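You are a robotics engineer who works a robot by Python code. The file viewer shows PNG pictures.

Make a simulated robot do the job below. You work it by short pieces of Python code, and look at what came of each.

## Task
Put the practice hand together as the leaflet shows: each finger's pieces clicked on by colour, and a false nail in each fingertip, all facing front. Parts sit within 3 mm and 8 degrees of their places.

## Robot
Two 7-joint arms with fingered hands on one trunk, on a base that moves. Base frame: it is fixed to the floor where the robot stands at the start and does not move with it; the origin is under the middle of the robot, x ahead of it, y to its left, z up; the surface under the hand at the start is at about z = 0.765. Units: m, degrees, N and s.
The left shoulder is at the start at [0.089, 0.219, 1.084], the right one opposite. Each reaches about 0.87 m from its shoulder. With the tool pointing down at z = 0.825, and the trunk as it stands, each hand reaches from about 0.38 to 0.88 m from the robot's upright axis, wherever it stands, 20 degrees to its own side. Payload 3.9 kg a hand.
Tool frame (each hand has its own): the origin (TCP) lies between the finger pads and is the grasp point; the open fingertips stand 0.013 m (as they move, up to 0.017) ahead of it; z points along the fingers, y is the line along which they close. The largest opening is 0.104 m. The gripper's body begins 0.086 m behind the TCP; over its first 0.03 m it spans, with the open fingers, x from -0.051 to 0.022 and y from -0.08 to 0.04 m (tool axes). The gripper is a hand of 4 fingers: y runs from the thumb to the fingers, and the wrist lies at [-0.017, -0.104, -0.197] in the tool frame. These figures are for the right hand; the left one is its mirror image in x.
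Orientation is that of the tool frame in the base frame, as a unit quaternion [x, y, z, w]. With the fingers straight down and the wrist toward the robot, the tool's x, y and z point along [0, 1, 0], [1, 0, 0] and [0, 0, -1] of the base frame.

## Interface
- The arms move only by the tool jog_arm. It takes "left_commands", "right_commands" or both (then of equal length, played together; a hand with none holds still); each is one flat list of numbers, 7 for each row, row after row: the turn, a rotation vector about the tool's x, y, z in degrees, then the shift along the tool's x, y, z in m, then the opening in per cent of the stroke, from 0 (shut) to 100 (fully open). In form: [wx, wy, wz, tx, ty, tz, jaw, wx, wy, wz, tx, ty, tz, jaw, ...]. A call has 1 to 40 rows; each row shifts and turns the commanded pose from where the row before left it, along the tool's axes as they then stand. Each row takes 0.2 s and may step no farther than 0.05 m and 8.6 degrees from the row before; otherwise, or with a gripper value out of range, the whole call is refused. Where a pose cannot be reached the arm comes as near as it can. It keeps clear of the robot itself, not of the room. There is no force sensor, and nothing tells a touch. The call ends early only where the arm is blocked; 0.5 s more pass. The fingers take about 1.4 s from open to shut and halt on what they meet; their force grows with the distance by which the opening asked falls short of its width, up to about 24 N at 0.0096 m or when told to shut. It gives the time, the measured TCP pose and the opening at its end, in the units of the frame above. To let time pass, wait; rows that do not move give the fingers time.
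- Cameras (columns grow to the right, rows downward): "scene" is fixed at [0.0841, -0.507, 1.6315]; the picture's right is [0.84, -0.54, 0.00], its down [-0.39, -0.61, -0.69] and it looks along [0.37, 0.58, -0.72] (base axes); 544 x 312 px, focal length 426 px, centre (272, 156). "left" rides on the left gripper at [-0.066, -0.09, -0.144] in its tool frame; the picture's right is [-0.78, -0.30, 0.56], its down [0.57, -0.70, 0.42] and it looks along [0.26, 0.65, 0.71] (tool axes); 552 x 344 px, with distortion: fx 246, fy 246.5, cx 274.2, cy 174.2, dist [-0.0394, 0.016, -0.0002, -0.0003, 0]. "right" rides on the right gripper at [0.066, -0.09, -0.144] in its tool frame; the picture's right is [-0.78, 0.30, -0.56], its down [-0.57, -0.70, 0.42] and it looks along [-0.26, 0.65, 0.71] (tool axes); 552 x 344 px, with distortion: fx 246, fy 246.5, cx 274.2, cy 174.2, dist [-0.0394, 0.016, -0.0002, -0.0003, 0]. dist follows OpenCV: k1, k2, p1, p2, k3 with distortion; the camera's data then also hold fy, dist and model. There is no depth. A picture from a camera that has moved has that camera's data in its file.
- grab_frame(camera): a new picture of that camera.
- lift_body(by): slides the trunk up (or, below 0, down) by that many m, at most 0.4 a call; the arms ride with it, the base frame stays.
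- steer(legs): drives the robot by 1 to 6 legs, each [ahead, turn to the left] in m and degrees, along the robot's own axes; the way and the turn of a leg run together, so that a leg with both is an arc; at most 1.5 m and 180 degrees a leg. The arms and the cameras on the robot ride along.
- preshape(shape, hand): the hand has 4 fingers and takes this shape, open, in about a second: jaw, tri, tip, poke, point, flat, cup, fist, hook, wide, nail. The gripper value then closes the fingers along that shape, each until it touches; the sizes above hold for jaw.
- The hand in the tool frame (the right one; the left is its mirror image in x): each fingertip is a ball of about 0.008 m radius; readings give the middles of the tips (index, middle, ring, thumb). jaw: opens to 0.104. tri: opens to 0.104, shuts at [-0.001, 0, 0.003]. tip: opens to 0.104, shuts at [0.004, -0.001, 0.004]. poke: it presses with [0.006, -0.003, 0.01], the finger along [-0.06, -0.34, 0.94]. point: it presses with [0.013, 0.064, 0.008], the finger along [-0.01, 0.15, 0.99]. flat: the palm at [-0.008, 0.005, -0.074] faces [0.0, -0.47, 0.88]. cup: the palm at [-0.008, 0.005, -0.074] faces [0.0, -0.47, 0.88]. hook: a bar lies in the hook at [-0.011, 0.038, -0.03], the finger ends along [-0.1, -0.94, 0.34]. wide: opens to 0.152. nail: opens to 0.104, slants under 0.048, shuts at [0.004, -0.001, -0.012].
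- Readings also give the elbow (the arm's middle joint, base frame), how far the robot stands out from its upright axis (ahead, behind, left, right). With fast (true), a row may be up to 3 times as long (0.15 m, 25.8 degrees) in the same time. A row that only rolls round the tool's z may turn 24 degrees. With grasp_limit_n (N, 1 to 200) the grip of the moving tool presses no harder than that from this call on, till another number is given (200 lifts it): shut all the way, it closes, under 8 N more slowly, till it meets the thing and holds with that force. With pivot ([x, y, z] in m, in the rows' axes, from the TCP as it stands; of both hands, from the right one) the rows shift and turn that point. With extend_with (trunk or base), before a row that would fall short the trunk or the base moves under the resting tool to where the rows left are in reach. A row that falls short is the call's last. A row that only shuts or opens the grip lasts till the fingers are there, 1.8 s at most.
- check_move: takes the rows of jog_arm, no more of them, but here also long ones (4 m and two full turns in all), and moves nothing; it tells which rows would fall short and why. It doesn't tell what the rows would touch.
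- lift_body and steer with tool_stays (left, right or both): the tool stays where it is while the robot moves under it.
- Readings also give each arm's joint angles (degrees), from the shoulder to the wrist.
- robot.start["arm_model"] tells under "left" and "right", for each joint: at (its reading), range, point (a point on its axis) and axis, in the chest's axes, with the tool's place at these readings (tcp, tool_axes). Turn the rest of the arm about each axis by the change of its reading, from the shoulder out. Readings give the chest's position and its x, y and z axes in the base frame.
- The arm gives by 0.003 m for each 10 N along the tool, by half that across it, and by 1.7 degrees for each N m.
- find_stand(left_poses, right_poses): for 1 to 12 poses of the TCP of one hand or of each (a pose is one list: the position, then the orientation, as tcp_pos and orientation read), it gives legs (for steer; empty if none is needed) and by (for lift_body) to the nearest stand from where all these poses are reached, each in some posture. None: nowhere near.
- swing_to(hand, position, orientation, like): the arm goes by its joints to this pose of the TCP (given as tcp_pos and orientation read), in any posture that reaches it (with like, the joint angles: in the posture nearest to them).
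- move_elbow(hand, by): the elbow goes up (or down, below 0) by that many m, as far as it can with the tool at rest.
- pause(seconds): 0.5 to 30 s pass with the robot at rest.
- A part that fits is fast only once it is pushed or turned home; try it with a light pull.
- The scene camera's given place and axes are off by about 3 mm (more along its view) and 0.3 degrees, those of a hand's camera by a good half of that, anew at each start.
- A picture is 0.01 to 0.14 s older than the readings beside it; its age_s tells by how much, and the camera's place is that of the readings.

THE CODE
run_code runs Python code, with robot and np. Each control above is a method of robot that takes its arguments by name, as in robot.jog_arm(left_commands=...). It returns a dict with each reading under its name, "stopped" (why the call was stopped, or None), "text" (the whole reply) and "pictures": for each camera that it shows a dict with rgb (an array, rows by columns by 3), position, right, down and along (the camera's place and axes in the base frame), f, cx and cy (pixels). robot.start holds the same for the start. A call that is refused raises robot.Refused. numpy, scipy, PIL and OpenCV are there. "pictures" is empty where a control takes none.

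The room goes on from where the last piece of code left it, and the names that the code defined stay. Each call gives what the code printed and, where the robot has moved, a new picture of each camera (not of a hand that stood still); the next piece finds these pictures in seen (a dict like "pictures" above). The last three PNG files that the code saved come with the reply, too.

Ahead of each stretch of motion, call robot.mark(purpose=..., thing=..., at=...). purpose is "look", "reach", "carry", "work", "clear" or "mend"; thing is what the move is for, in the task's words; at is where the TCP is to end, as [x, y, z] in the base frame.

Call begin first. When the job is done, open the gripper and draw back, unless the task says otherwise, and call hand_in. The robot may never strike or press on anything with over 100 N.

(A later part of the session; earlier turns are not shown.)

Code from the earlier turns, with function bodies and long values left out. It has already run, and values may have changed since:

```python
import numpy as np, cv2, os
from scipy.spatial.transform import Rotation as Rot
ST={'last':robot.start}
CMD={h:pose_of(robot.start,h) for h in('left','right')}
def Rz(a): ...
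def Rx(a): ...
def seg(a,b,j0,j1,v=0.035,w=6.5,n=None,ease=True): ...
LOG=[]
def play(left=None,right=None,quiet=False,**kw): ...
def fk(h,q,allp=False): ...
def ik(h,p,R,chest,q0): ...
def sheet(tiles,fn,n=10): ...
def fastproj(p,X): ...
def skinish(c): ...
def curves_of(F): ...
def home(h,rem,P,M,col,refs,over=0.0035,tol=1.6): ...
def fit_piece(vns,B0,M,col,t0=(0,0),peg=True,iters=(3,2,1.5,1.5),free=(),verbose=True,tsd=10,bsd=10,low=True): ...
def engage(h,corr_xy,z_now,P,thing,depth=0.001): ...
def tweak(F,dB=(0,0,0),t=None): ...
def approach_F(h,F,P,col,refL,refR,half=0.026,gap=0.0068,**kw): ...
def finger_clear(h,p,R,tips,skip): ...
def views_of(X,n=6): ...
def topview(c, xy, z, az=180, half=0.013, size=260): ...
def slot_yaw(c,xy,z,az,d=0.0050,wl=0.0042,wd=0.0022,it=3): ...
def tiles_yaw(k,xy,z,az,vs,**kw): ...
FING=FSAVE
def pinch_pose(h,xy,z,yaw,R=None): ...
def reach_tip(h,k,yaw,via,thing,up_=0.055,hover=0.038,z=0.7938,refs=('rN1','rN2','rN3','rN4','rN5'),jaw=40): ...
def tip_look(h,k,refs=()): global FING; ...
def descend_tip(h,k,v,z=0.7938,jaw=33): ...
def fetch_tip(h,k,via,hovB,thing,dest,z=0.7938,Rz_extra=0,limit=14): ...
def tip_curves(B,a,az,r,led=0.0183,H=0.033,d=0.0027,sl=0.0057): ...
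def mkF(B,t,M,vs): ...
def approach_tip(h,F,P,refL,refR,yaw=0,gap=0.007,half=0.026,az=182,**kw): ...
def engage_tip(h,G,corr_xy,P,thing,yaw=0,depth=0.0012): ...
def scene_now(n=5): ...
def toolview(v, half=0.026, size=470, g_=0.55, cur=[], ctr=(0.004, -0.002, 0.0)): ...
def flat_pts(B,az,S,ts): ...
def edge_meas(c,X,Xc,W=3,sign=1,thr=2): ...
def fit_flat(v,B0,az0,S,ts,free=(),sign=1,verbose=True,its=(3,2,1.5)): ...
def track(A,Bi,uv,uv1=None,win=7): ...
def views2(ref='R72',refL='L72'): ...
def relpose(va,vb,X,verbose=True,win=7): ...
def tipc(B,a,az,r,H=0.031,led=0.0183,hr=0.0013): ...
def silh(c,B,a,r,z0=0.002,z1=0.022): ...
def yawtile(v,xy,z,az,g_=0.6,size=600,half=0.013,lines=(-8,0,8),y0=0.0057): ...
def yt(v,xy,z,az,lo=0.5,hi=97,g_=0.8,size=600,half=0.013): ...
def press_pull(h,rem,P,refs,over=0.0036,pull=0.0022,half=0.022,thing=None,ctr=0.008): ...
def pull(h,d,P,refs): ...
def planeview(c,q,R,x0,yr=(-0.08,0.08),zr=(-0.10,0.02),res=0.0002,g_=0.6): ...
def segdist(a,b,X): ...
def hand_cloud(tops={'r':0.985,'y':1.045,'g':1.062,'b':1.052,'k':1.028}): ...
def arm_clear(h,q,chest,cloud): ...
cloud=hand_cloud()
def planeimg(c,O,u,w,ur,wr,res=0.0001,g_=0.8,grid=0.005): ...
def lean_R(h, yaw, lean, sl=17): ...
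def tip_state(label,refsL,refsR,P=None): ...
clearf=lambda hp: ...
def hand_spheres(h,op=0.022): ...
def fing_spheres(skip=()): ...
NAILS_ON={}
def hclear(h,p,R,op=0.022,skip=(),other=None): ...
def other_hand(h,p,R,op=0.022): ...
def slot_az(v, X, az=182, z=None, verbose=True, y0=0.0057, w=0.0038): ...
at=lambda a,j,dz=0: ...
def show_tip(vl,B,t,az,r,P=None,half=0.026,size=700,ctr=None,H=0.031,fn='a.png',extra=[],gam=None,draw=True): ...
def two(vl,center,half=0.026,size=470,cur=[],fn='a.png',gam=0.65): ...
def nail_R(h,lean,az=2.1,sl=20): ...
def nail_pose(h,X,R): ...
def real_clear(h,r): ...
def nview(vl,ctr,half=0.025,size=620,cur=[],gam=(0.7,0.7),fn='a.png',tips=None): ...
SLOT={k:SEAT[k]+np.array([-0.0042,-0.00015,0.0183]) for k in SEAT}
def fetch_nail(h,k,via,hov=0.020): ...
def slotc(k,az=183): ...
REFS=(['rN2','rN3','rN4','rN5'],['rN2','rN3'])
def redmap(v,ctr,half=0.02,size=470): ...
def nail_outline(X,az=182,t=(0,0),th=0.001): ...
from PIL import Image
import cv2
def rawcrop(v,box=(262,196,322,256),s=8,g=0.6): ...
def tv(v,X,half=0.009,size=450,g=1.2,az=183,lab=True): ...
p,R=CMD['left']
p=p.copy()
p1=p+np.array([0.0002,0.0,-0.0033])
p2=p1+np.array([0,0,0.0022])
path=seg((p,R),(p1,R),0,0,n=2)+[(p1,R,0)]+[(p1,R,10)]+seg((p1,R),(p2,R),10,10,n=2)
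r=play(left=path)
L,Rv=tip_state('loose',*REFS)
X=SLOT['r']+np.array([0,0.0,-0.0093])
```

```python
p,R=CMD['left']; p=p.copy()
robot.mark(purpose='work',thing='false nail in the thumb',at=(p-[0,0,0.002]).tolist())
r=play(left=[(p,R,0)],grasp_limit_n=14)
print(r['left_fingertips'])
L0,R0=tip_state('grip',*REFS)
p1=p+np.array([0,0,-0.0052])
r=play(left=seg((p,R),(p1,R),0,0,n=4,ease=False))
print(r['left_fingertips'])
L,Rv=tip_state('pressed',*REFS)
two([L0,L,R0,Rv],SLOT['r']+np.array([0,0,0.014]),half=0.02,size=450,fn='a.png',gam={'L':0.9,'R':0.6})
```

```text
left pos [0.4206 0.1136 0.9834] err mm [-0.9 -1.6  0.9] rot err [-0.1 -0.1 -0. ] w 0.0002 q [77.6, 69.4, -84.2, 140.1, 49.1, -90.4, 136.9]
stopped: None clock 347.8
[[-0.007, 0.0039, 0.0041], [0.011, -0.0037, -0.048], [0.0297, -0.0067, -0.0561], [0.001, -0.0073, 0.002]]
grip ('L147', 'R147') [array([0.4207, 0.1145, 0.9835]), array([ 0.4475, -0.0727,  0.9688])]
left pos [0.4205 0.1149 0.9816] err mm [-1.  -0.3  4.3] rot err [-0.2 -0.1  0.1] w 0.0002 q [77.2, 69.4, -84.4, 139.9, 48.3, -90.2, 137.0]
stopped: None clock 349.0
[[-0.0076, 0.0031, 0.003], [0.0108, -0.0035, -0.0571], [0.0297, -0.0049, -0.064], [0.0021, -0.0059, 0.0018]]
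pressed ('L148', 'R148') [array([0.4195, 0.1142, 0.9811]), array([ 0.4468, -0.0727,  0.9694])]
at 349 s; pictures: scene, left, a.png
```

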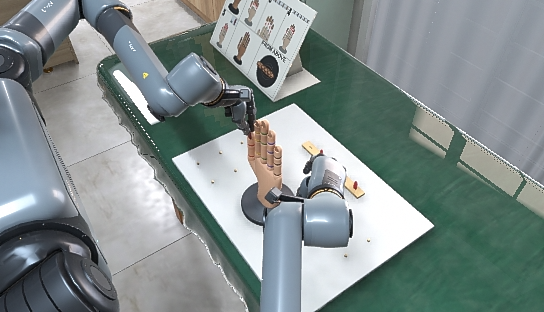

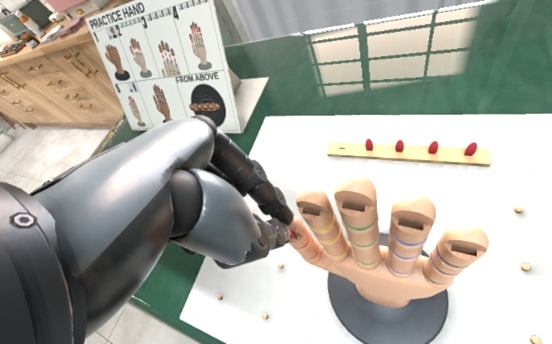

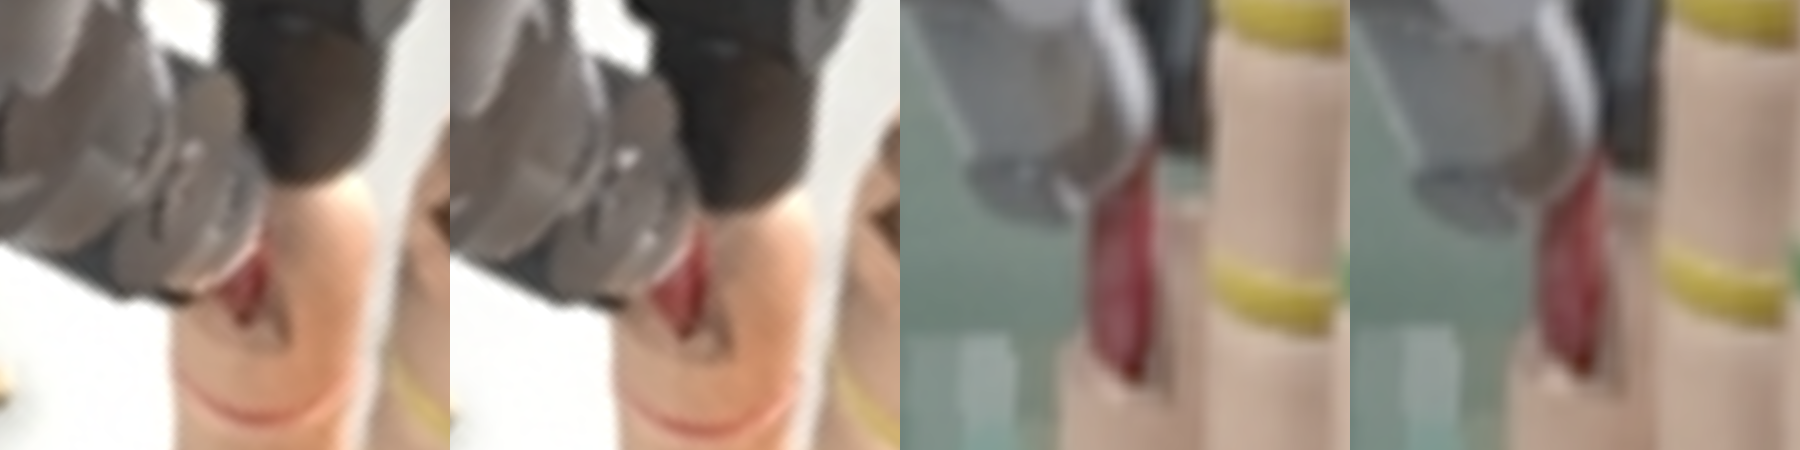

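```python
p1,R=CMD['left']; p1=p1.copy()
p2=p1+np.array([0,0,-0.0016])
r=play(left=seg((p1,R),(p2,R),0,0,n=1,ease=False))
print(r['left_fingertips'])
La,Ra=tip_state('pressed more',*REFS)
p3=p2+np.array([0,0,0.0062])
r=play(left=seg((p2,R),(p3,R),0,0,n=3,ease=False))
print(r['left_fingertips'])
Lb,Rb=tip_state('light pull',*REFS)
two([La,Lb,Ra,Rb],SLOT['r']+np.array([0,0,0.014]),half=0.02,size=450,fn='a.png',gam={'L':0.9,'R':0.6})
```

```text
left pos [0.4204 0.1146 0.9813] err mm [-1.1 -0.6  5.6] rot err [-0.1 -0.2 -0. ] w 0.0002 q [77.1, 69.3, -84.4, 139.9, 48.1, -90.2, 137.2]
stopped: None clock 349.4
[[-0.0076, 0.0031, 0.003], [0.0108, -0.0035, -0.0571], [0.0297, -0.0049, -0.064], [0.0021, -0.0059, 0.0018]]
pressed more ('L149', 'R149') [array([0.4193, 0.1138, 0.9807]), array([ 0.4468, -0.0726,  0.9694])]
left pos [0.4199 0.115  0.9824] err mm [-1.6 -0.2  0.5] rot err [-0.2 -0.   0.1] w 0.0002 q [78.2, 69.4, -85.2, 139.9, 49.0, -89.9, 137.2]
stopped: None clock 350.5
[[-0.0076, 0.0031, 0.003], [0.0108, -0.0035, -0.0571], [0.0297, -0.0049, -0.064], [0.0024, -0.0077, 0.0022]]
light pull ('L150', 'R150') [array([0.42  , 0.1153, 0.9821]), array([ 0.4472, -0.0723,  0.9694])]
at 351 s; pictures: scene, a.png
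```

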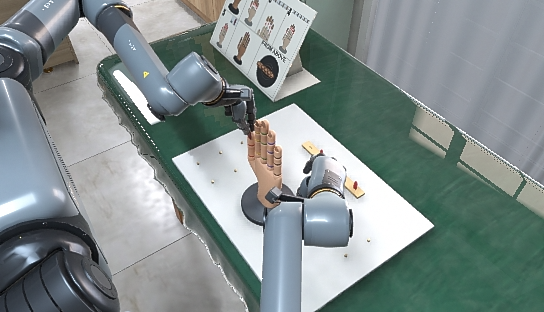

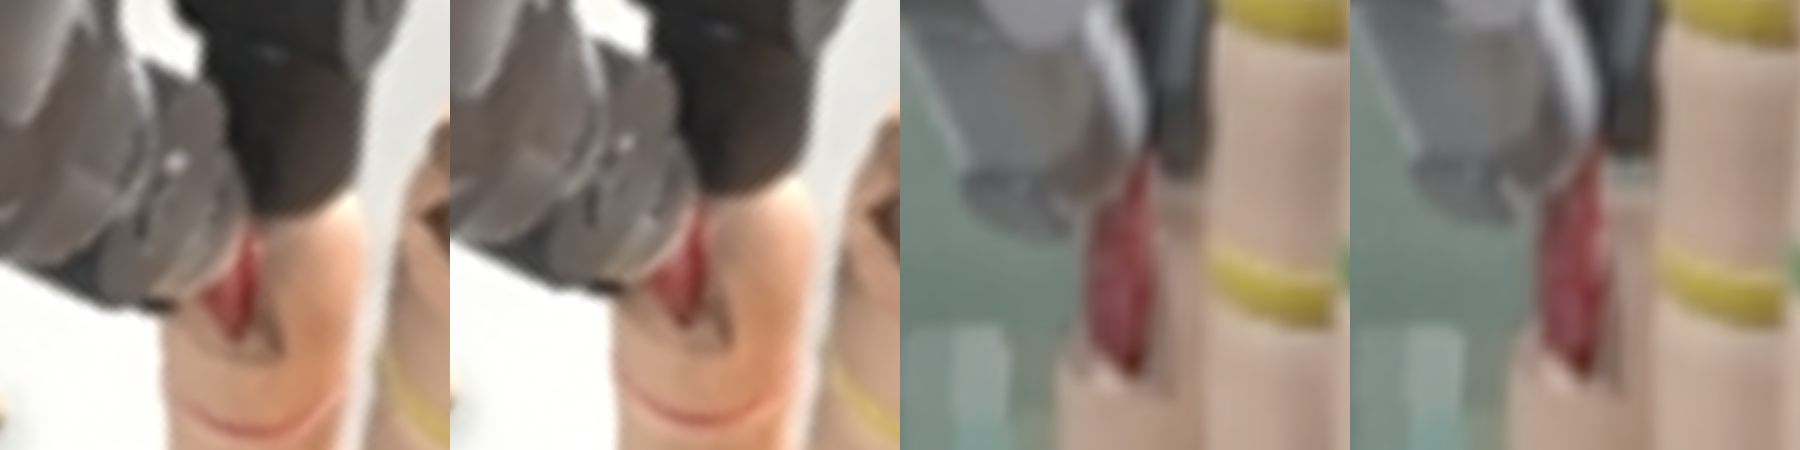

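```python
p,R=CMD['left']; p=p.copy()
robot.mark(purpose='clear',thing='false nail in the thumb',at=p.tolist())
r=play(left=[(p,R,16)])
print(r['left_fingertips'])
L,Rv=tip_state('open',*REFS)
X=SLOT['r']+np.array([0,0.0,-0.0093])
nview([L,Rv], SLOT['r']+np.array([0,0,0.016]), half=0.022, size=700, cur=nail_outline(X,az=182,t=(0,0)),gam=(0.9,0.6))
two(['R146',Rv,'L146',L],SLOT['r']+np.array([0,0,0.014]),half=0.02,size=450,fn='b.png',gam={'L':0.9,'R':0.6})
```

```text
left pos [0.421  0.1136 0.9835] err mm [-0.5 -1.6  1.6] rot err [-0.1 -0.1 -0. ] w 0.0192 q [78.3, 69.4, -85.2, 139.9, 48.9, -89.9, 137.2]
stopped: None clock 352.0
[[-0.0074, 0.0153, 0.0038], [0.0113, -0.0028, -0.0457], [0.0295, -0.0071, -0.055], [0.0001, -0.0175, 0.0025]]
open ('L151', 'R151') [array([0.4207, 0.1151, 0.9825]), array([ 0.4482, -0.0718,  0.9683])]
at 352 s; pictures: scene, left, a.png, b.png
```

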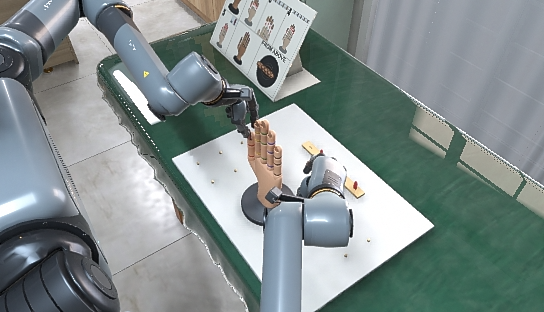

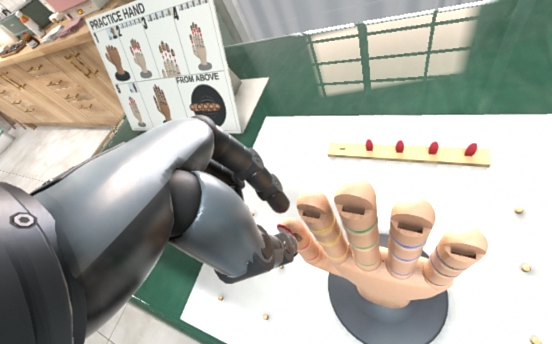

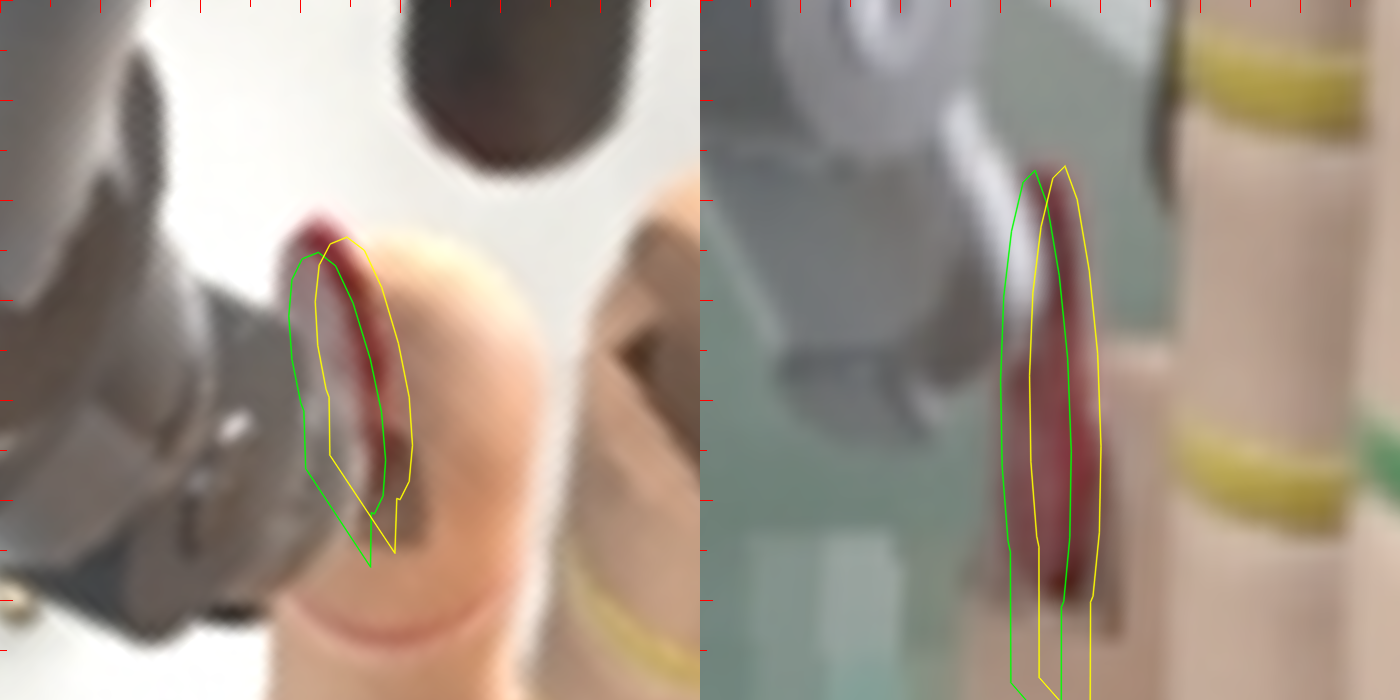

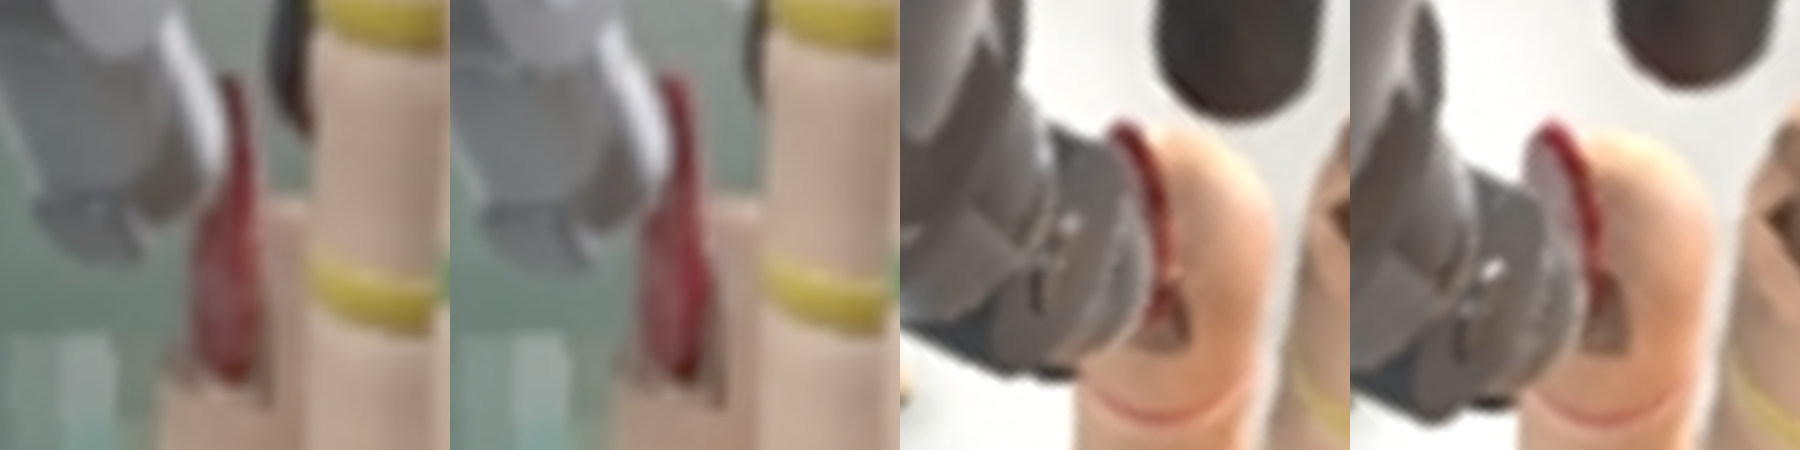

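```python
NAILS_ON['r']=SLOT['r'].copy()
RL=CMD['left'][1].copy()
print(type(cloud), np.shape(cloud), FING)
chest=np.array(ST['last']['chest position']); q0=np.array(ST['last']['left_joint angles'])
def tryp(h,p,R,q0,chest,op=0.003,skip=()):
    res=ik(h,np.array(p),R,chest,q0)
    q=res[0]
    return np.round(q,0), [np.round(x,4) for x in res[1:]], np.round(arm_clear(h,q,chest,cloud),3), round(hclear(h,np.array(p),R,op=op,skip=skip),4)
for lam in (0,-5,-10):
    R=Rx(lam)@RL
    print('lam',lam, np.round(R[:,2],3))
    for nm,p in (('pick2',[0.6305,0.099,0.8135]),('pick3',[0.6324,0.054,0.8135]),('y hover',SLOT['y']+[-0.0006,0.0042,0.05]),('y seat',SLOT['y']+[-0.0006,0.0042,0.026]),('g hover',SLOT['g']+[-0.0006,0.0042,0.05]),('g seat',SLOT['g']+[-0.0006,0.0042,0.026])):
        print('  ',nm,*tryp('left',p,R,q0,chest))
two(['R151','L151'],SLOT['y']+np.array([0,0,0.01]),half=0.04,size=600,fn='a.png',gam={'L':0.9,'R':0.6})
```

```text
<class 'numpy.ndarray'> (120, 3) {'k': (array([0.4295, 0.0057]), 0.0088, 1.014), 'b': (array([0.4289, 0.0294]), 0.0093, 1.036), 'g': (array([0.4279, 0.0536]), 0.0096, 1.049), 'y': (array([0.4269, 0.0777]), 0.0094, 1.031), 'r': (array([0.4258, 0.1097]), 0.0102, 0.97)}
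lam 0 [ 0.116 -0.198 -0.973]
Traceback (most recent call last):
  File "code220", line 13, in <module>
    print('  ',nm,*tryp('left',p,R,q0,chest))
                   ~~~~^^^^^^^^^^^^^^^^^^^^^
  File "code220", line 8, in tryp
    return np.round(q,0), [np.round(x,4) for x in res[1:]], np.round(arm_clear(h,q,chest,cloud),3), round(hclear(h,np.array(p),R,op=op,skip=skip),4)
                                                            ~~~~~~~~^^^^^^^^^^^^^^^^^^^^^^^^^^^^^^
ValueError: setting an array element with a sequence. The requested array has an inhomogeneous shape after 1 dimensions. The detected shape was (2,) + inhomogeneous part.
at 352 s; pictures: none, as the robot has not moved
```

```python
def rr(x,n=3):
    if isinstance(x,(tuple,list)): return [rr(y,n) for y in x]
    return np.round(x,n).tolist()
def tryp(h,p,R,q0,chest,op=0.003,skip=()):
    res=ik(h,np.array(p),R,chest,q0)
    q=res[0]
    return rr(q,0), rr(res[1:],4), rr(arm_clear(h,q,chest,cloud)), round(hclear(h,np.array(p),R,op=op,skip=skip),4)
for lam in (0,-5,-10):
    R=Rx(lam)@RL
    print('lam',lam, np.round(R[:,2],3))
    for nm,p in (('pick2',[0.6305,0.099,0.8135]),('pick3',[0.6324,0.054,0.8135]),('y hover',SLOT['y']+[-0.0006,0.0042,0.05]),('y seat',SLOT['y']+[-0.0006,0.0042,0.026]),('g hover',SLOT['g']+[-0.0006,0.0042,0.05]),('g seat',SLOT['g']+[-0.0006,0.0042,0.026])):
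        print('  ',nm,*tryp('left',p,R,q0,chest))
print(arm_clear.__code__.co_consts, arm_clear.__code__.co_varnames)
two(['R151','L151'],SLOT['y']+np.array([0,0,0.01]),half=0.04,size=600,fn='a.png',gam={'L':0.9,'R':0.6})
```

```text
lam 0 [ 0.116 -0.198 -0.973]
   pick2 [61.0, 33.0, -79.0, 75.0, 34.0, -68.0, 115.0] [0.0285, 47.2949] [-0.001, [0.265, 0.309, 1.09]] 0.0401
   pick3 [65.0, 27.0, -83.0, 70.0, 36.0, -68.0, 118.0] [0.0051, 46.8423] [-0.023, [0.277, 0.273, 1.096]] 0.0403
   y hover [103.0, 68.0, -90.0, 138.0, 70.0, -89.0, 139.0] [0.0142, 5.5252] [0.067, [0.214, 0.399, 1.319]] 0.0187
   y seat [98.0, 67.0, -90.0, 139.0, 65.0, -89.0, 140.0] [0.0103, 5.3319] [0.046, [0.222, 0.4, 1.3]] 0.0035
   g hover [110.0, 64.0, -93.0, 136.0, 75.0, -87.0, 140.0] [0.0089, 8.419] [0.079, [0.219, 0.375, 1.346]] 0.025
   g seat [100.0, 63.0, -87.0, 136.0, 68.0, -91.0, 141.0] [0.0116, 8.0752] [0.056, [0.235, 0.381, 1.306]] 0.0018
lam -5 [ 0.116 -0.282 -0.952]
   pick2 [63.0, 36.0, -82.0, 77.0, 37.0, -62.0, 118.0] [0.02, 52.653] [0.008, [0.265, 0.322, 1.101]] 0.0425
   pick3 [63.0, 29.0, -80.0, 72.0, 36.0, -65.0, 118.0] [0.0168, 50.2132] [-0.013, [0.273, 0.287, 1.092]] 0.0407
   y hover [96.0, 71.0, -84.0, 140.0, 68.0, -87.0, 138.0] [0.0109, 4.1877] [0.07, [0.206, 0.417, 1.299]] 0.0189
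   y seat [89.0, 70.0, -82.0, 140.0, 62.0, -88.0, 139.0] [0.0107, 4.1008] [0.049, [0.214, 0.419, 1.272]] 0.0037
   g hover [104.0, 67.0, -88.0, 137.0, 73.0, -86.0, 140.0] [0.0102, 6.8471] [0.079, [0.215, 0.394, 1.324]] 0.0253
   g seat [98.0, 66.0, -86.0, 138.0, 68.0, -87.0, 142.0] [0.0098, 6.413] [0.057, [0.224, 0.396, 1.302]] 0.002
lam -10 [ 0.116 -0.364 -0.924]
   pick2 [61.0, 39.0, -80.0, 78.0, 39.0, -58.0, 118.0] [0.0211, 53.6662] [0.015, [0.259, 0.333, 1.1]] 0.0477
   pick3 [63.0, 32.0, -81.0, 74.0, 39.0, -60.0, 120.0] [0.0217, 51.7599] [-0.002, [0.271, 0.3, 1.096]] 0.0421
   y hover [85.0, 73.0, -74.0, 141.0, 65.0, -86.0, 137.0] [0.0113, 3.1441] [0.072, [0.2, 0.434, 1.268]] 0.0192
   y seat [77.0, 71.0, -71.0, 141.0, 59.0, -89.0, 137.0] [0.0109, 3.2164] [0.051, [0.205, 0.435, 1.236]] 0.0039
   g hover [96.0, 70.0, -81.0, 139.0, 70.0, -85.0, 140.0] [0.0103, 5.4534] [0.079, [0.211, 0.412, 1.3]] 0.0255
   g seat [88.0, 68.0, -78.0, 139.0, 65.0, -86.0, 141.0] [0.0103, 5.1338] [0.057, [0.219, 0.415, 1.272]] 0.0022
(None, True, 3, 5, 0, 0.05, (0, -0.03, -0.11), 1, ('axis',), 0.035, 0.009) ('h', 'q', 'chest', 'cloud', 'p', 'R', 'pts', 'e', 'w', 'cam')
at 352 s; pictures: a.png
```

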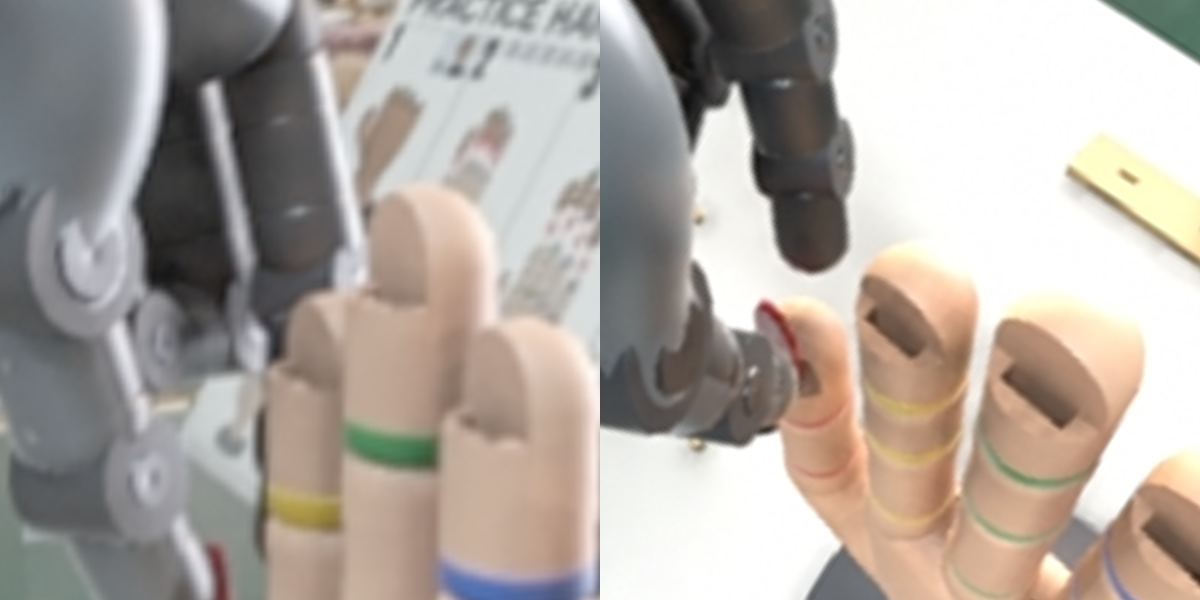

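```python
for r_ in LOG:
    if 312<r_['clock']<329:
        print(r_['clock'], r_['left_tcp_pos'], r_['left_joint angles'], r_['left_elbow'], rr(real_clear('left',r_)), r_['chest position'])
print(ST['last']['left_elbow'], rr(real_clear('left',ST['last'])))
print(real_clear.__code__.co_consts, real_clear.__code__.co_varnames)
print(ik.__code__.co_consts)
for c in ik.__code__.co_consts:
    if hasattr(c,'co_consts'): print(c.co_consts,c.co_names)
print(fk('left',q0,True))
print(cloud.min(0),cloud.max(0))
```

```text
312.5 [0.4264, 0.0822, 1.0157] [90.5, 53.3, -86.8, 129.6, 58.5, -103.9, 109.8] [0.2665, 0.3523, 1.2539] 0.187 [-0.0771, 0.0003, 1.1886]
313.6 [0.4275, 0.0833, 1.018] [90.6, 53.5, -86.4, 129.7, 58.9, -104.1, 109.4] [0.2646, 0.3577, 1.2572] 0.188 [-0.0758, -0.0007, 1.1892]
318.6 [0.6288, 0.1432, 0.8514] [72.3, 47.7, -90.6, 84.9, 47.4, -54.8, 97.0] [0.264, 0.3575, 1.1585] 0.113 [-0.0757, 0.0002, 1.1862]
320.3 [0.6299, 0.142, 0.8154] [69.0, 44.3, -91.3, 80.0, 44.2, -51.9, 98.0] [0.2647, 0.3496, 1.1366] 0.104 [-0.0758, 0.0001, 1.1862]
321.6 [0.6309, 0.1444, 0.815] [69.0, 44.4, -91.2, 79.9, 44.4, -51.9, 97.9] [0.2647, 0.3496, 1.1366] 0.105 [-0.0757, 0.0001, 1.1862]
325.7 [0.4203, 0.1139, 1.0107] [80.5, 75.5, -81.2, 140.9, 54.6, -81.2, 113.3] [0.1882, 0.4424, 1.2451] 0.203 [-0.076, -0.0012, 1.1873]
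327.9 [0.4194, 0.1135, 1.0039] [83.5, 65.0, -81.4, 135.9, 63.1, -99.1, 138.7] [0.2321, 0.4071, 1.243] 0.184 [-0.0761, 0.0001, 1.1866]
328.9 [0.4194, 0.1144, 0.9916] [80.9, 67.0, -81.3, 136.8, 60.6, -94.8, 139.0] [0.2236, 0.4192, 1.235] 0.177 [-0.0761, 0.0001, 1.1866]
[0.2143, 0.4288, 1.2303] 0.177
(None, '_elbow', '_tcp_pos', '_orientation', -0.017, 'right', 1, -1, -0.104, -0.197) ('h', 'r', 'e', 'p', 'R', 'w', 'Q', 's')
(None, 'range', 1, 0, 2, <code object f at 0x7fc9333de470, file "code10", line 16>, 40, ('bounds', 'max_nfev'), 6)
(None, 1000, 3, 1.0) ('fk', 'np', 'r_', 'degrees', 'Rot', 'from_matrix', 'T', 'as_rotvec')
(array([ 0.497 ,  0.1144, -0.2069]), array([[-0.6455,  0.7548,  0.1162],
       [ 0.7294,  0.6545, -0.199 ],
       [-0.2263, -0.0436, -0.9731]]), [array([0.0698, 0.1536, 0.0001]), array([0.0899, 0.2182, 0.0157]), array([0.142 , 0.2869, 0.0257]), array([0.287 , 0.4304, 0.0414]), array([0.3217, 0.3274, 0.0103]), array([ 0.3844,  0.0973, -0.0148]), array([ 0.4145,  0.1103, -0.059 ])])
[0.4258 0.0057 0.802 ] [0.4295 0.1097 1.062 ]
at 352 s; pictures: none, as the robot has not moved
```

```python
qn1=np.array([69.0,44.4,-91.2,79.9,44.4,-51.9,97.9])
print('nail1', rr(arm_clear('left',qn1,chest,cloud)))
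qs=np.array([69.0,42,-91.2,79.9,44.4,-58,118])
for dz in (0,0.06,0.12):
  ch=chest+[0,0,dz]
  for lam in (0,-6,-12):
    R=Rx(lam)@RL
    print('dz',dz,'lam',lam)
    for nm,p,qq in (('pick2',[0.6305,0.099,0.8135],qs),('pick3',[0.6324,0.054,0.8135],qs),('y hover',SLOT['y']+[-0.0006,0.0042,0.05],q0)):
        print('  ',nm,*tryp('left',p,R,qq,ch))
```

```text
nail1 [0.046, [0.265, 0.349, 1.142]]
dz 0 lam 0
   pick2 [62.0, 34.0, -80.0, 75.0, 34.0, -67.0, 115.0] [0.0285, 47.6689] [-0.0, [0.266, 0.309, 1.093]] 0.0401
   pick3 [64.0, 26.0, -80.0, 69.0, 34.0, -69.0, 116.0] [0.0185, 46.0196] [-0.024, [0.275, 0.273, 1.089]] 0.0403
   y hover [103.0, 68.0, -90.0, 138.0, 70.0, -89.0, 139.0] [0.0142, 5.5252] [0.067, [0.214, 0.399, 1.319]] 0.0187
dz 0 lam -6
   pick2 [61.0, 36.0, -79.0, 77.0, 36.0, -63.0, 116.0] [0.0078, 52.4364] [0.008, [0.261, 0.324, 1.093]] 0.0433
   pick3 [60.0, 28.0, -75.0, 71.0, 33.0, -66.0, 116.0] [0.0153, 49.2577] [-0.012, [0.266, 0.288, 1.078]] 0.0407
   y hover [94.0, 72.0, -82.0, 140.0, 67.0, -87.0, 138.0] [0.011, 3.9528] [0.07, [0.205, 0.42, 1.293]] 0.019
dz 0 lam -12
   pick2 [54.0, 36.0, -70.0, 78.0, 34.0, -60.0, 113.0] [0.0141, 54.6855] [0.015, [0.246, 0.333, 1.071]] 0.0504
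   pick3 [61.0, 32.0, -78.0, 74.0, 38.0, -59.0, 119.0] [0.0189, 52.7717] [-0.002, [0.266, 0.304, 1.089]] 0.0419
   y hover [80.0, 73.0, -69.0, 141.0, 64.0, -87.0, 137.0] [0.0114, 2.8353] [0.072, [0.197, 0.439, 1.253]] 0.0193
dz 0.06 lam 0
   pick2 [57.0, 27.0, -81.0, 64.0, 30.0, -61.0, 116.0] [0.0237, 50.1567] [0.001, [0.258, 0.286, 1.121]] 0.0401
   pick3 [58.0, 19.0, -78.0, 57.0, 28.0, -63.0, 115.0] [0.0248, 41.8594] [-0.033, [0.259, 0.245, 1.111]] 0.0403
   y hover [88.0, 64.0, -87.0, 138.0, 56.0, -91.0, 141.0] [0.0096, 5.9327] [0.067, [0.232, 0.403, 1.32]] 0.0187
dz 0.06 lam -6
   pick2 [57.0, 30.0, -80.0, 67.0, 32.0, -56.0, 117.0] [0.0386, 53.1796] [0.009, [0.254, 0.301, 1.123]] 0.0433
   pick3 [60.0, 24.0, -84.0, 62.0, 34.0, -57.0, 120.0] [0.0466, 46.875] [-0.016, [0.266, 0.266, 1.128]] 0.0407
   y hover [74.0, 66.0, -75.0, 139.0, 52.0, -91.0, 138.0] [0.0098, 4.735] [0.07, [0.218, 0.425, 1.277]] 0.019
dz 0.06 lam -12
   pick2 [58.0, 34.0, -83.0, 69.0, 36.0, -50.0, 120.0] [0.0059, 51.5334] [0.019, [0.255, 0.315, 1.134]] 0.0504
   pick3 [60.0, 27.0, -85.0, 64.0, 37.0, -51.0, 122.0] [0.0369, 49.7078] [-0.001, [0.264, 0.281, 1.131]] 0.0419
   y hover [65.0, 68.0, -67.0, 140.0, 50.0, -88.0, 136.0] [0.0102, 3.6238] [0.072, [0.202, 0.44, 1.251]] 0.0193
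dz 0.12 lam 0
   pick2 [54.0, 18.0, -81.0, 48.0, 26.0, -53.0, 115.0] [0.0322, 41.1449] [-0.008, [0.246, 0.247, 1.151]] 0.0401
   pick3 [60.0, 11.0, -93.0, 41.0, 36.0, -51.0, 120.0] [0.0361, 33.9668] [-0.04, [0.257, 0.204, 1.166]] 0.0403
   y hover [69.0, 59.0, -82.0, 135.0, 42.0, -95.0, 138.0] [0.0083, 9.2742] [0.067, [0.234, 0.406, 1.298]] 0.0187
dz 0.12 lam -6
   pick2 [51.0, 20.0, -76.0, 51.0, 26.0, -49.0, 114.0] [0.0039, 43.4503] [0.007, [0.239, 0.262, 1.145]] 0.0433
   pick3 [59.0, 15.0, -91.0, 46.0, 36.0, -47.0, 122.0] [0.0397, 38.1124] [-0.025, [0.258, 0.226, 1.166]] 0.0407
   y hover [62.0, 61.0, -75.0, 136.0, 39.0, -92.0, 137.0] [0.0198, 7.9033] [0.07, [0.215, 0.423, 1.278]] 0.019
dz 0.12 lam -12
   pick2 [55.0, 25.0, -86.0, 55.0, 34.0, -42.0, 121.0] [0.0256, 48.3035] [0.018, [0.249, 0.28, 1.165]] 0.0504
   pick3 [53.0, 16.0, -78.0, 47.0, 30.0, -45.0, 117.0] [0.0388, 39.4666] [-0.012, [0.244, 0.239, 1.148]] 0.0419
   y hover [56.0, 64.0, -71.0, 137.0, 38.0, -86.0, 137.0] [0.0336, 6.645] [0.072, [0.197, 0.438, 1.269]] 0.0193
at 352 s; pictures: none, as the robot has not moved
```

```python
AMl=robot.start['arm_model']['left']
print({k:(v if not isinstance(v,list) else v) for k,v in AMl.items()} if isinstance(AMl,dict) else AMl)
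def frames(h,q,chest):
    m=robot.start['arm_model'][h]
    J=m['joints'] if 'joints' in m else None
    R=np.eye(3); t=np.zeros(3); out=[]
    for i in range(7):
        j=J[i]; P=np.array(j['point']); a=np.array(j['axis']); a=a/np.linalg.norm(a)
        Ri=Rot.from_rotvec(a*np.radians(q[i]-j['at'])).as_matrix()
        out.append((R@P+t+chest,R@a))
        t=R@(P-Ri@P)+t; R=R@Ri
    return out
try:
    S=scene_now()
    im=cv2.resize(np.asarray(S['rgb']).astype(np.uint8),None,fx=3,fy=3,interpolation=cv2.INTER_CUBIC)
    for h in ('left','right'):
        F=frames(h,ST['last'][h+'_joint angles'],chest)
        for i,(P,a) in enumerate(F):
            if i<3: continue
            uv=(fastproj(S,np.array([P,P+0.05*a,P-0.05*a]))+0.5)*3-0.5
            cv2.circle(im,tuple(uv[0].astype(int)),4,(255,0,0),-1)
            cv2.line(im,tuple(uv[0].astype(int)),tuple(uv[1].astype(int)),(255,255,0),1)
            cv2.line(im,tuple(uv[0].astype(int)),tuple(uv[2].astype(int)),(0,255,255),1)
            cv2.putText(im,str(i+1),tuple(uv[0].astype(int)+5),cv2.FONT_HERSHEY_SIMPLEX,0.6,(255,0,0),2)
            print(h,i+1,P.round(3),a.round(2))
    Image.fromarray(im[:, :1200]).save('a.png')
except Exception as e:
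    import traceback; traceback.print_exc()
```

```text
{'at': [65.66, 60.36, -24.3, 120.47, 67.97, -108.55, 58.18], 'range': [[-66.0, 170.0], [-23.0, 147.0], [-147.0, 147.0], [2.0, 144.0], [-164.0, 164.0], [-115.0, 115.0], [-172.0, 172.0]], 'point': [[0.0698, 0.1536, 0.0001], [0.0885, 0.2195, 0.0116], [0.1462, 0.2839, 0.0042], [0.2995, 0.4194, 0.0048], [0.3488, 0.343, 0.0721], [0.4387, 0.1888, 0.2322], [0.4718, 0.1888, 0.1882]], 'axis': [[0.0001, -0.9553, -0.2955], [0.412, -0.2692, 0.8705], [-0.6645, -0.7424, 0.0849], [0.3987, -0.4483, -0.8], [-0.2077, 0.8056, -0.5549], [-0.6785, -0.5273, -0.5114], [-0.6019, 0.0001, 0.7985]], 'slides': [False, False, False, False, False, False, False], 'tcp': [0.5432, 0.172, 0.0356], 'tool_axes': [[0.0, 1.0, -0.0001], [1.0, 0.0, 0.0002], [0.0002, -0.0001, -1.0]]}
Traceback (most recent call last):
  File "code224", line 17, in <module>
    F=frames(h,ST['last'][h+'_joint angles'],chest)
  File "code224", line 8, in frames
    j=J[i]; P=np.array(j['point']); a=np.array(j['axis']); a=a/np.linalg.norm(a)
      ~^^^
TypeError: 'NoneType' object is not subscriptable
at 352 s; pictures: none, as the robot has not moved
```

```python
def frames(h,q,chest):
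    m=robot.start['arm_model'][h]
    R=np.eye(3); t=np.zeros(3); out=[]
    for i in range(7):
        P=np.array(m['point'][i]); a=np.array(m['axis'][i]); a=a/np.linalg.norm(a)
        Ri=Rot.from_rotvec(a*np.radians(q[i]-m['at'][i])).as_matrix()
        out.append((R@P+t+chest,R@a))
        t=R@(P-Ri@P)+t; R=R@Ri
    return out
S=scene_now()
im=cv2.resize(np.asarray(S['rgb']).astype(np.uint8),None,fx=3,fy=3,interpolation=cv2.INTER_CUBIC)
for h in ('left','right'):
    F=frames(h,ST['last'][h+'_joint angles'],chest)
    for i,(P,a) in enumerate(F):
        if i<3: continue
        uv=(fastproj(S,np.array([P,P+0.05*a,P-0.05*a]))+0.5)*3-0.5
        uv=[tuple(int(x) for x in u) for u in uv]
        cv2.circle(im,uv[0],4,(255,0,0),-1)
        cv2.line(im,uv[0],uv[1],(255,255,0),1)
        cv2.line(im,uv[0],uv[2],(0,255,255),1)
        cv2.putText(im,str(i+1),(uv[0][0]+5,uv[0][1]+5),cv2.FONT_HERSHEY_SIMPLEX,0.6,(255,0,0),2)
        print(h,i+1,P.round(3),a.round(2))
Image.fromarray(im[:, :1200]).save('a.png')
```

```text
left 4 [0.211 0.431 1.232] [-0.14  0.24 -0.96]
left 5 [0.246 0.328 1.201] [-0.05  0.97  0.25]
left 6 [0.308 0.098 1.176] [-0.84  0.1  -0.54]
left 7 [0.338 0.11  1.132] [-0.55 -0.23  0.8 ]
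right 4 [ 0.091 -0.46   1.052] [ 0.32 -0.39  0.86]
right 5 [ 0.176 -0.386  1.054] [0.58 0.8  0.15]
right 6 [ 0.359 -0.236  1.092] [ 0.81 -0.59  0.06]
right 7 [ 0.389 -0.198  1.067] [ 0.54  0.7  -0.46]
at 352 s; pictures: a.png
```

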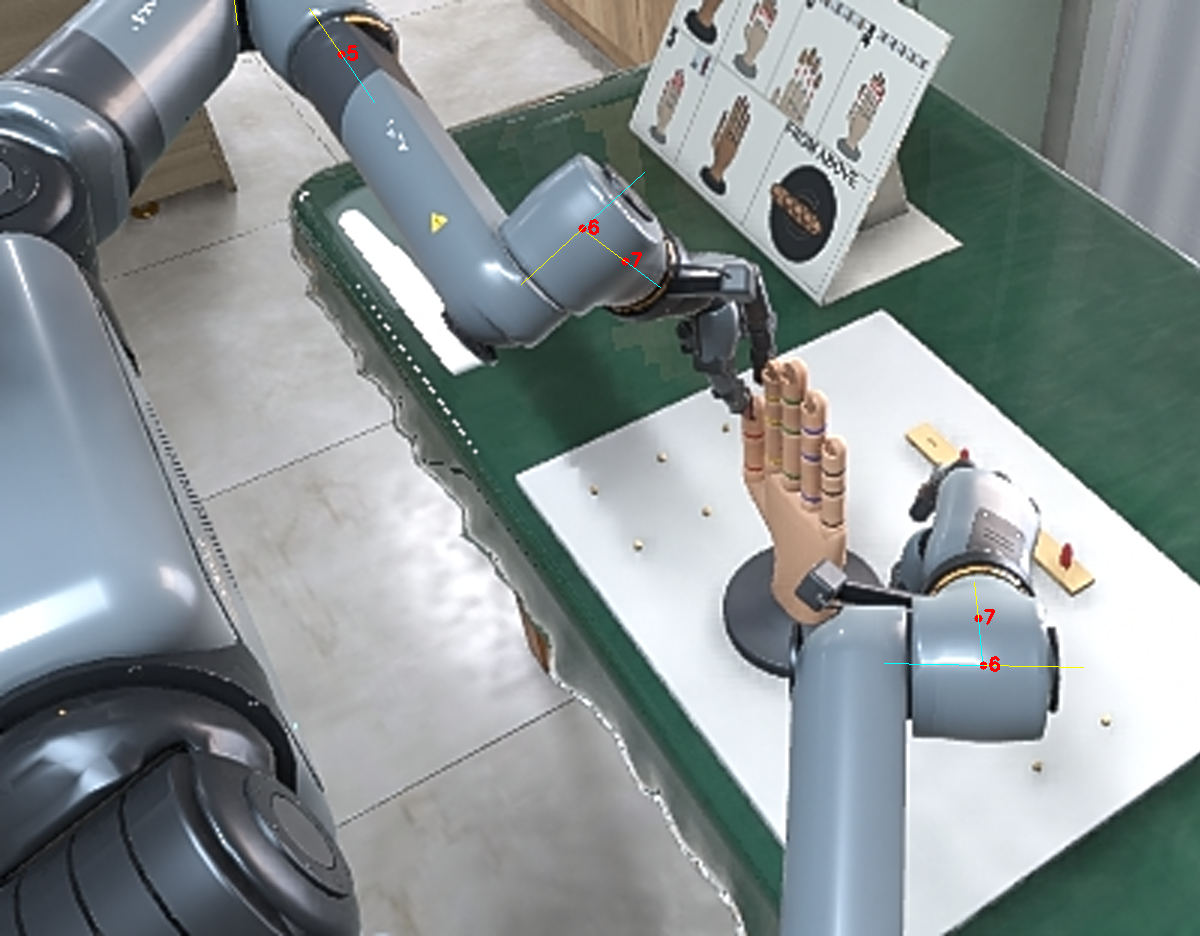

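```python
def caps(h,q,chest):
    F=frames(h,q,chest); s=1 if h=='left' else -1
    P5,P6,P7=F[4][0],F[5][0],F[6][0]; a6=F[5][1]*s
    u=(P7-P6)/np.linalg.norm(P7-P6)
    return [(F[3][0],P5,0.05),(P5,P6+0.07*a6,0.037),(P6-0.01*a6,P6+0.07*a6,0.05),(P6,P7+0.02*u,0.042)]
def pd(Q,a,b):
    t=np.clip((Q-a)@(b-a)/((b-a)@(b-a)),0,1)
    return np.linalg.norm(Q-(a+t[:,None]*(b-a)),axis=1)
def hcloud(nails=None):
    nails=NAILS_ON if nails is None else nails
    Q=[];rad=[]
    for k,(xy,r_,top) in FING.items():
        for z in np.arange(top-r_,0.80,-0.006): Q.append([*xy,z]); rad.append(r_+0.001 if z>0.92 else 0.02)
        if k in nails:
            for z in np.arange(0.004,0.025,0.004): Q.append(SLOT[k]+[0,0,z]); rad.append(0.006)
    return np.array(Q),np.array(rad)
def aclear(h,q,chest,nails=None):
    Q,rad=hcloud(nails)
    return round(min((pd(Q,a,b)-rad-r_).min() for a,b,r_ in caps(h,q,chest)),4)
# check the capsules on the picture
im=cv2.resize(np.asarray(S['rgb']).astype(np.uint8),None,fx=3,fy=3,interpolation=cv2.INTER_CUBIC)
for h in ('left','right'):
    for a,b,r_ in caps(h,ST['last'][h+'_joint angles'],chest):
        for t in np.linspace(0,1,4):
            X=a+t*(b-a); uv=(fastproj(S,X[None])[0]+0.5)*3-0.5
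            d=(X-np.array(S['position']))@np.array(S['along'])
            cv2.circle(im,(int(uv[0]),int(uv[1])),int(3*426*r_/d),(255,255,0),1)
Image.fromarray(im[:, :1200]).save('a.png')
print('nail1',aclear('left',qn1,chest), frames('left',qn1,chest)[5])
for yaw in (0,-10,-20):
  for lam in (0,-6,-12):
    R=Rx(lam)@Rz(yaw)@RL
    out=[]
    for nm,p,qq in (('pick2',[0.6305,0.099,0.8135],qs),('pick3',[0.6324,0.054,0.8135],qs)):
        q=ik('left',np.array(p),R,chest,qq)[0]
        out.append((nm,rr(q,0),aclear('left',q,chest)))
    print(yaw,lam,out)
```

```text
nail1 -0.0078 (array([0.5261, 0.1494, 1.017 ]), array([-0.7827, -0.2544, -0.568 ]))
0 0 [('pick2', [62.0, 34.0, -80.0, 75.0, 34.0, -67.0, 115.0], np.float64(-0.029)), ('pick3', [64.0, 26.0, -80.0, 69.0, 34.0, -69.0, 116.0], np.float64(-0.044))]
0 -6 [('pick2', [61.0, 36.0, -79.0, 77.0, 36.0, -63.0, 116.0], np.float64(-0.0231)), ('pick3', [60.0, 28.0, -75.0, 71.0, 33.0, -66.0, 116.0], np.float64(-0.0375))]
0 -12 [('pick2', [54.0, 36.0, -70.0, 78.0, 34.0, -60.0, 113.0], np.float64(-0.0194)), ('pick3', [61.0, 32.0, -78.0, 74.0, 38.0, -59.0, 119.0], np.float64(-0.0284))]
-10 0 [('pick2', [64.0, 37.0, -84.0, 77.0, 36.0, -59.0, 109.0], np.float64(-0.0234)), ('pick3', [64.0, 30.0, -82.0, 72.0, 35.0, -62.0, 109.0], np.float64(-0.035))]
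-10 -6 [('pick2', [58.0, 38.0, -76.0, 78.0, 35.0, -56.0, 106.0], np.float64(-0.0207)), ('pick3', [65.0, 33.0, -84.0, 75.0, 38.0, -56.0, 112.0], np.float64(-0.0276))]
-10 -12 [('pick2', [56.0, 40.0, -73.0, 79.0, 37.0, -52.0, 106.0], np.float64(-0.0224)), ('pick3', [61.0, 35.0, -80.0, 76.0, 38.0, -51.0, 112.0], np.float64(-0.0264))]
-20 0 [('pick2', [60.0, 39.0, -79.0, 78.0, 36.0, -54.0, 97.0], np.float64(-0.0193)), ('pick3', [61.0, 32.0, -78.0, 73.0, 34.0, -57.0, 97.0], np.float64(-0.0293))]
-20 -6 [('pick2', [59.0, 41.0, -79.0, 79.0, 38.0, -48.0, 98.0], np.float64(-0.0206)), ('pick3', [62.0, 35.0, -81.0, 75.0, 38.0, -49.0, 101.0], np.float64(-0.0238))]
-20 -12 [('pick2', [54.0, 42.0, -72.0, 79.0, 39.0, -45.0, 95.0], np.float64(-0.016)), ('pick3', [59.0, 37.0, -77.0, 76.0, 39.0, -45.0, 101.0], np.float64(-0.0219))]
at 352 s; pictures: a.png
```

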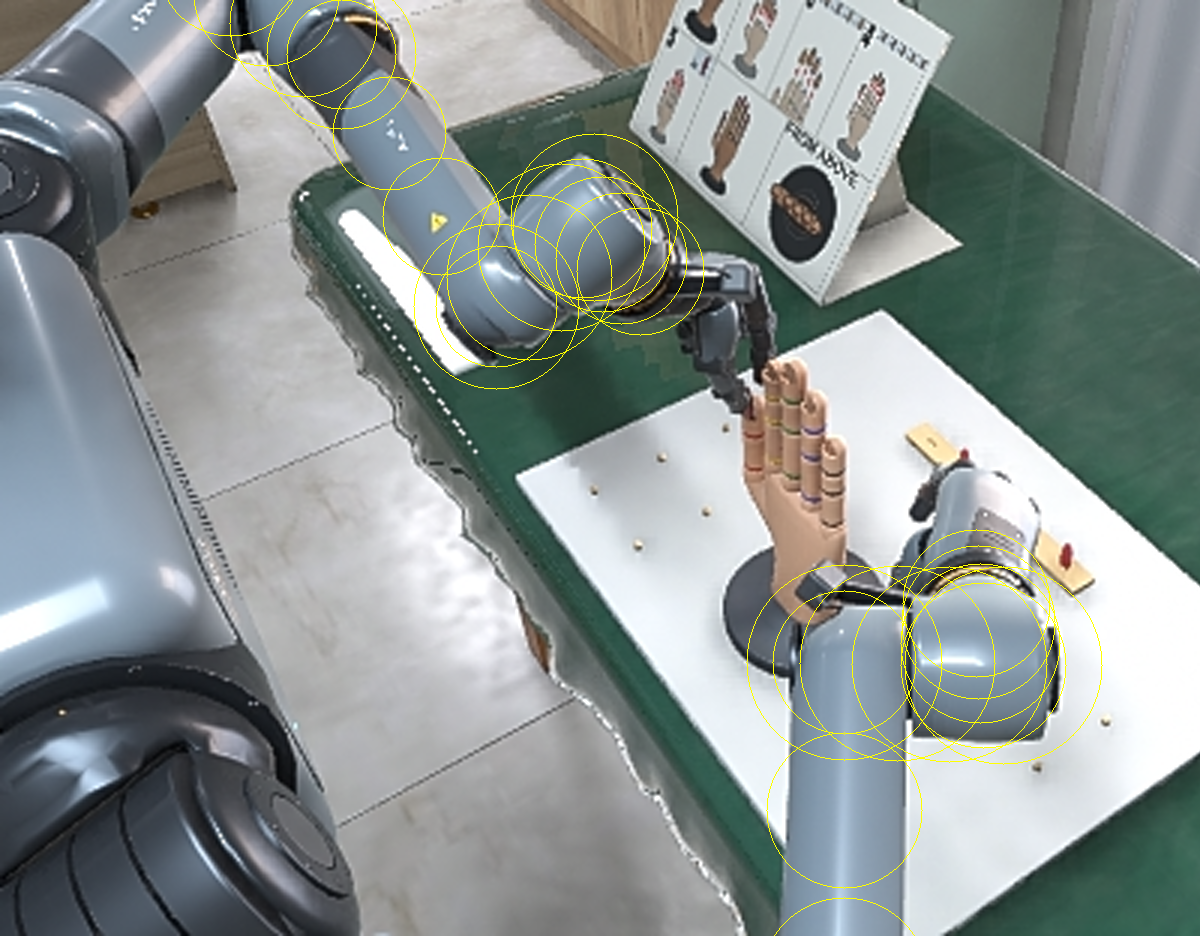

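```python
def cyld(Q,c,a,hl,r_):
    d=Q-c; ax=d@a; rad=np.linalg.norm(d-ax[:,None]*a,axis=1)
    dx=np.abs(ax)-hl; dr=rad-r_
    return np.where((dx>0)|(dr>0),np.hypot(np.maximum(dx,0),np.maximum(dr,0)),np.maximum(dx,dr))
def aclear(h,q,chest,nails=None,QR=None):
    Q,rad=hcloud(nails) if QR is None else QR
    F=frames(h,q,chest); s=1 if h=='left' else -1
    P4,P5,P6,P7=F[3][0],F[4][0],F[5][0],F[6][0]; a6=F[5][1]*s
    u=(P7-P6)/np.linalg.norm(P7-P6)
    d=[pd(Q,P4,P5)-0.05, pd(Q,P5,P6+0.066*a6)-0.037, cyld(Q,P6+0.031*a6,a6,0.072,0.04), pd(Q,P6,P7+0.02*u)-0.042]
    return round(float(min((x-rad).min() for x in d)),4)
print('nail1',aclear('left',qn1,chest,nails={}))
from scipy.optimize import least_squares
def ik_e(h,p,R,chest,q0,q1):
    m=robot.start['arm_model'][h]; lo,hi=np.array(m['range']).T
    def f(q):
        pp,RR=fk(h,q)[:2]
        return np.r_[(pp+chest-p)*1000, 3*np.degrees(Rot.from_matrix(RR.T@R).as_rotvec()), (q[2]-q1)*1.0]
    s=least_squares(f,np.clip(q0,lo+1,hi-1),bounds=(lo,hi),max_nfev=60)
    return s.x, np.linalg.norm(s.fun)
ALL={k:1 for k in 'rybk'}
QR=hcloud({'r':1})
for nm,p in (('pick2',np.array([0.6305,0.099,0.8135])),('pick3',np.array([0.6324,0.054,0.8135]))):
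  for lam in (0,-15,-30,-40):
    R=Rx(lam)@RL
    out=[]
    for q3 in (-60,-90,-115,-140):
        q,e=ik_e('left',p,R,chest,qs,q3)
        out.append((q3,round(e,1),aclear('left',q,chest,QR=QR),rr(frames('left',q,chest)[3][0],2)))
    print(nm,lam,out)
```

```text
nail1 0.0069
pick2 0 [(-60, np.float64(0.0), -0.0396, [0.24, 0.29, 1.04]), (-90, np.float64(0.0), -0.021, [0.28, 0.31, 1.12]), (-115, np.float64(0.0), -0.0205, [0.3, 0.28, 1.19]), (-140, np.float64(0.0), -0.019, [0.3, 0.22, 1.25])]
pick2 -15 [(-60, np.float64(0.0), -0.0158, [0.23, 0.33, 1.04]), (-90, np.float64(0.0), -0.0122, [0.27, 0.34, 1.13]), (-115, np.float64(0.0), -0.0126, [0.29, 0.32, 1.2]), (-140, np.float64(0.0), 0.0011, [0.3, 0.26, 1.25])]
pick2 -30 [(-60, np.float64(0.0), 0.0047, [0.22, 0.36, 1.05]), (-90, np.float64(0.0), -0.0007, [0.25, 0.36, 1.13]), (-115, np.float64(0.0), 0.0096, [0.28, 0.34, 1.19]), (-140, np.float64(4.0), 0.0522, [0.29, 0.3, 1.23])]
pick2 -40 [(-60, np.float64(0.0), 0.0203, [0.21, 0.37, 1.05]), (-90, np.float64(0.0), 0.0152, [0.25, 0.37, 1.13]), (-115, np.float64(0.0), 0.0364, [0.27, 0.35, 1.18]), (-140, np.float64(12.2), 0.0712, [0.29, 0.32, 1.21])]
pick3 0 [(-60, np.float64(0.0), -0.042, [0.25, 0.25, 1.04]), (-90, np.float64(0.0), -0.0388, [0.29, 0.27, 1.12]), (-115, np.float64(0.0), -0.0351, [0.3, 0.25, 1.19]), (-140, np.float64(0.0), -0.0344, [0.3, 0.18, 1.24])]
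pick3 -15 [(-60, np.float64(0.0), -0.0369, [0.24, 0.3, 1.04]), (-90, np.float64(0.0), -0.0197, [0.28, 0.31, 1.12]), (-115, np.float64(0.0), -0.0191, [0.3, 0.28, 1.19]), (-140, np.float64(0.0), -0.0113, [0.3, 0.22, 1.24])]
pick3 -30 [(-60, np.float64(0.0), -0.0196, [0.23, 0.33, 1.04]), (-90, np.float64(0.0), -0.0151, [0.27, 0.34, 1.12]), (-115, np.float64(0.0), -0.0166, [0.29, 0.31, 1.18]), (-140, np.float64(3.8), 0.0117, [0.3, 0.27, 1.23])]
pick3 -40 [(-60, np.float64(0.0), -0.0078, [0.22, 0.34, 1.04]), (-90, np.float64(0.0), -0.0109, [0.26, 0.35, 1.12]), (-115, np.float64(0.0), 0.0011, [0.28, 0.33, 1.17]), (-140, np.float64(12.4), 0.0301, [0.29, 0.29, 1.2])]
at 352 s; pictures: none, as the robot has not moved
```

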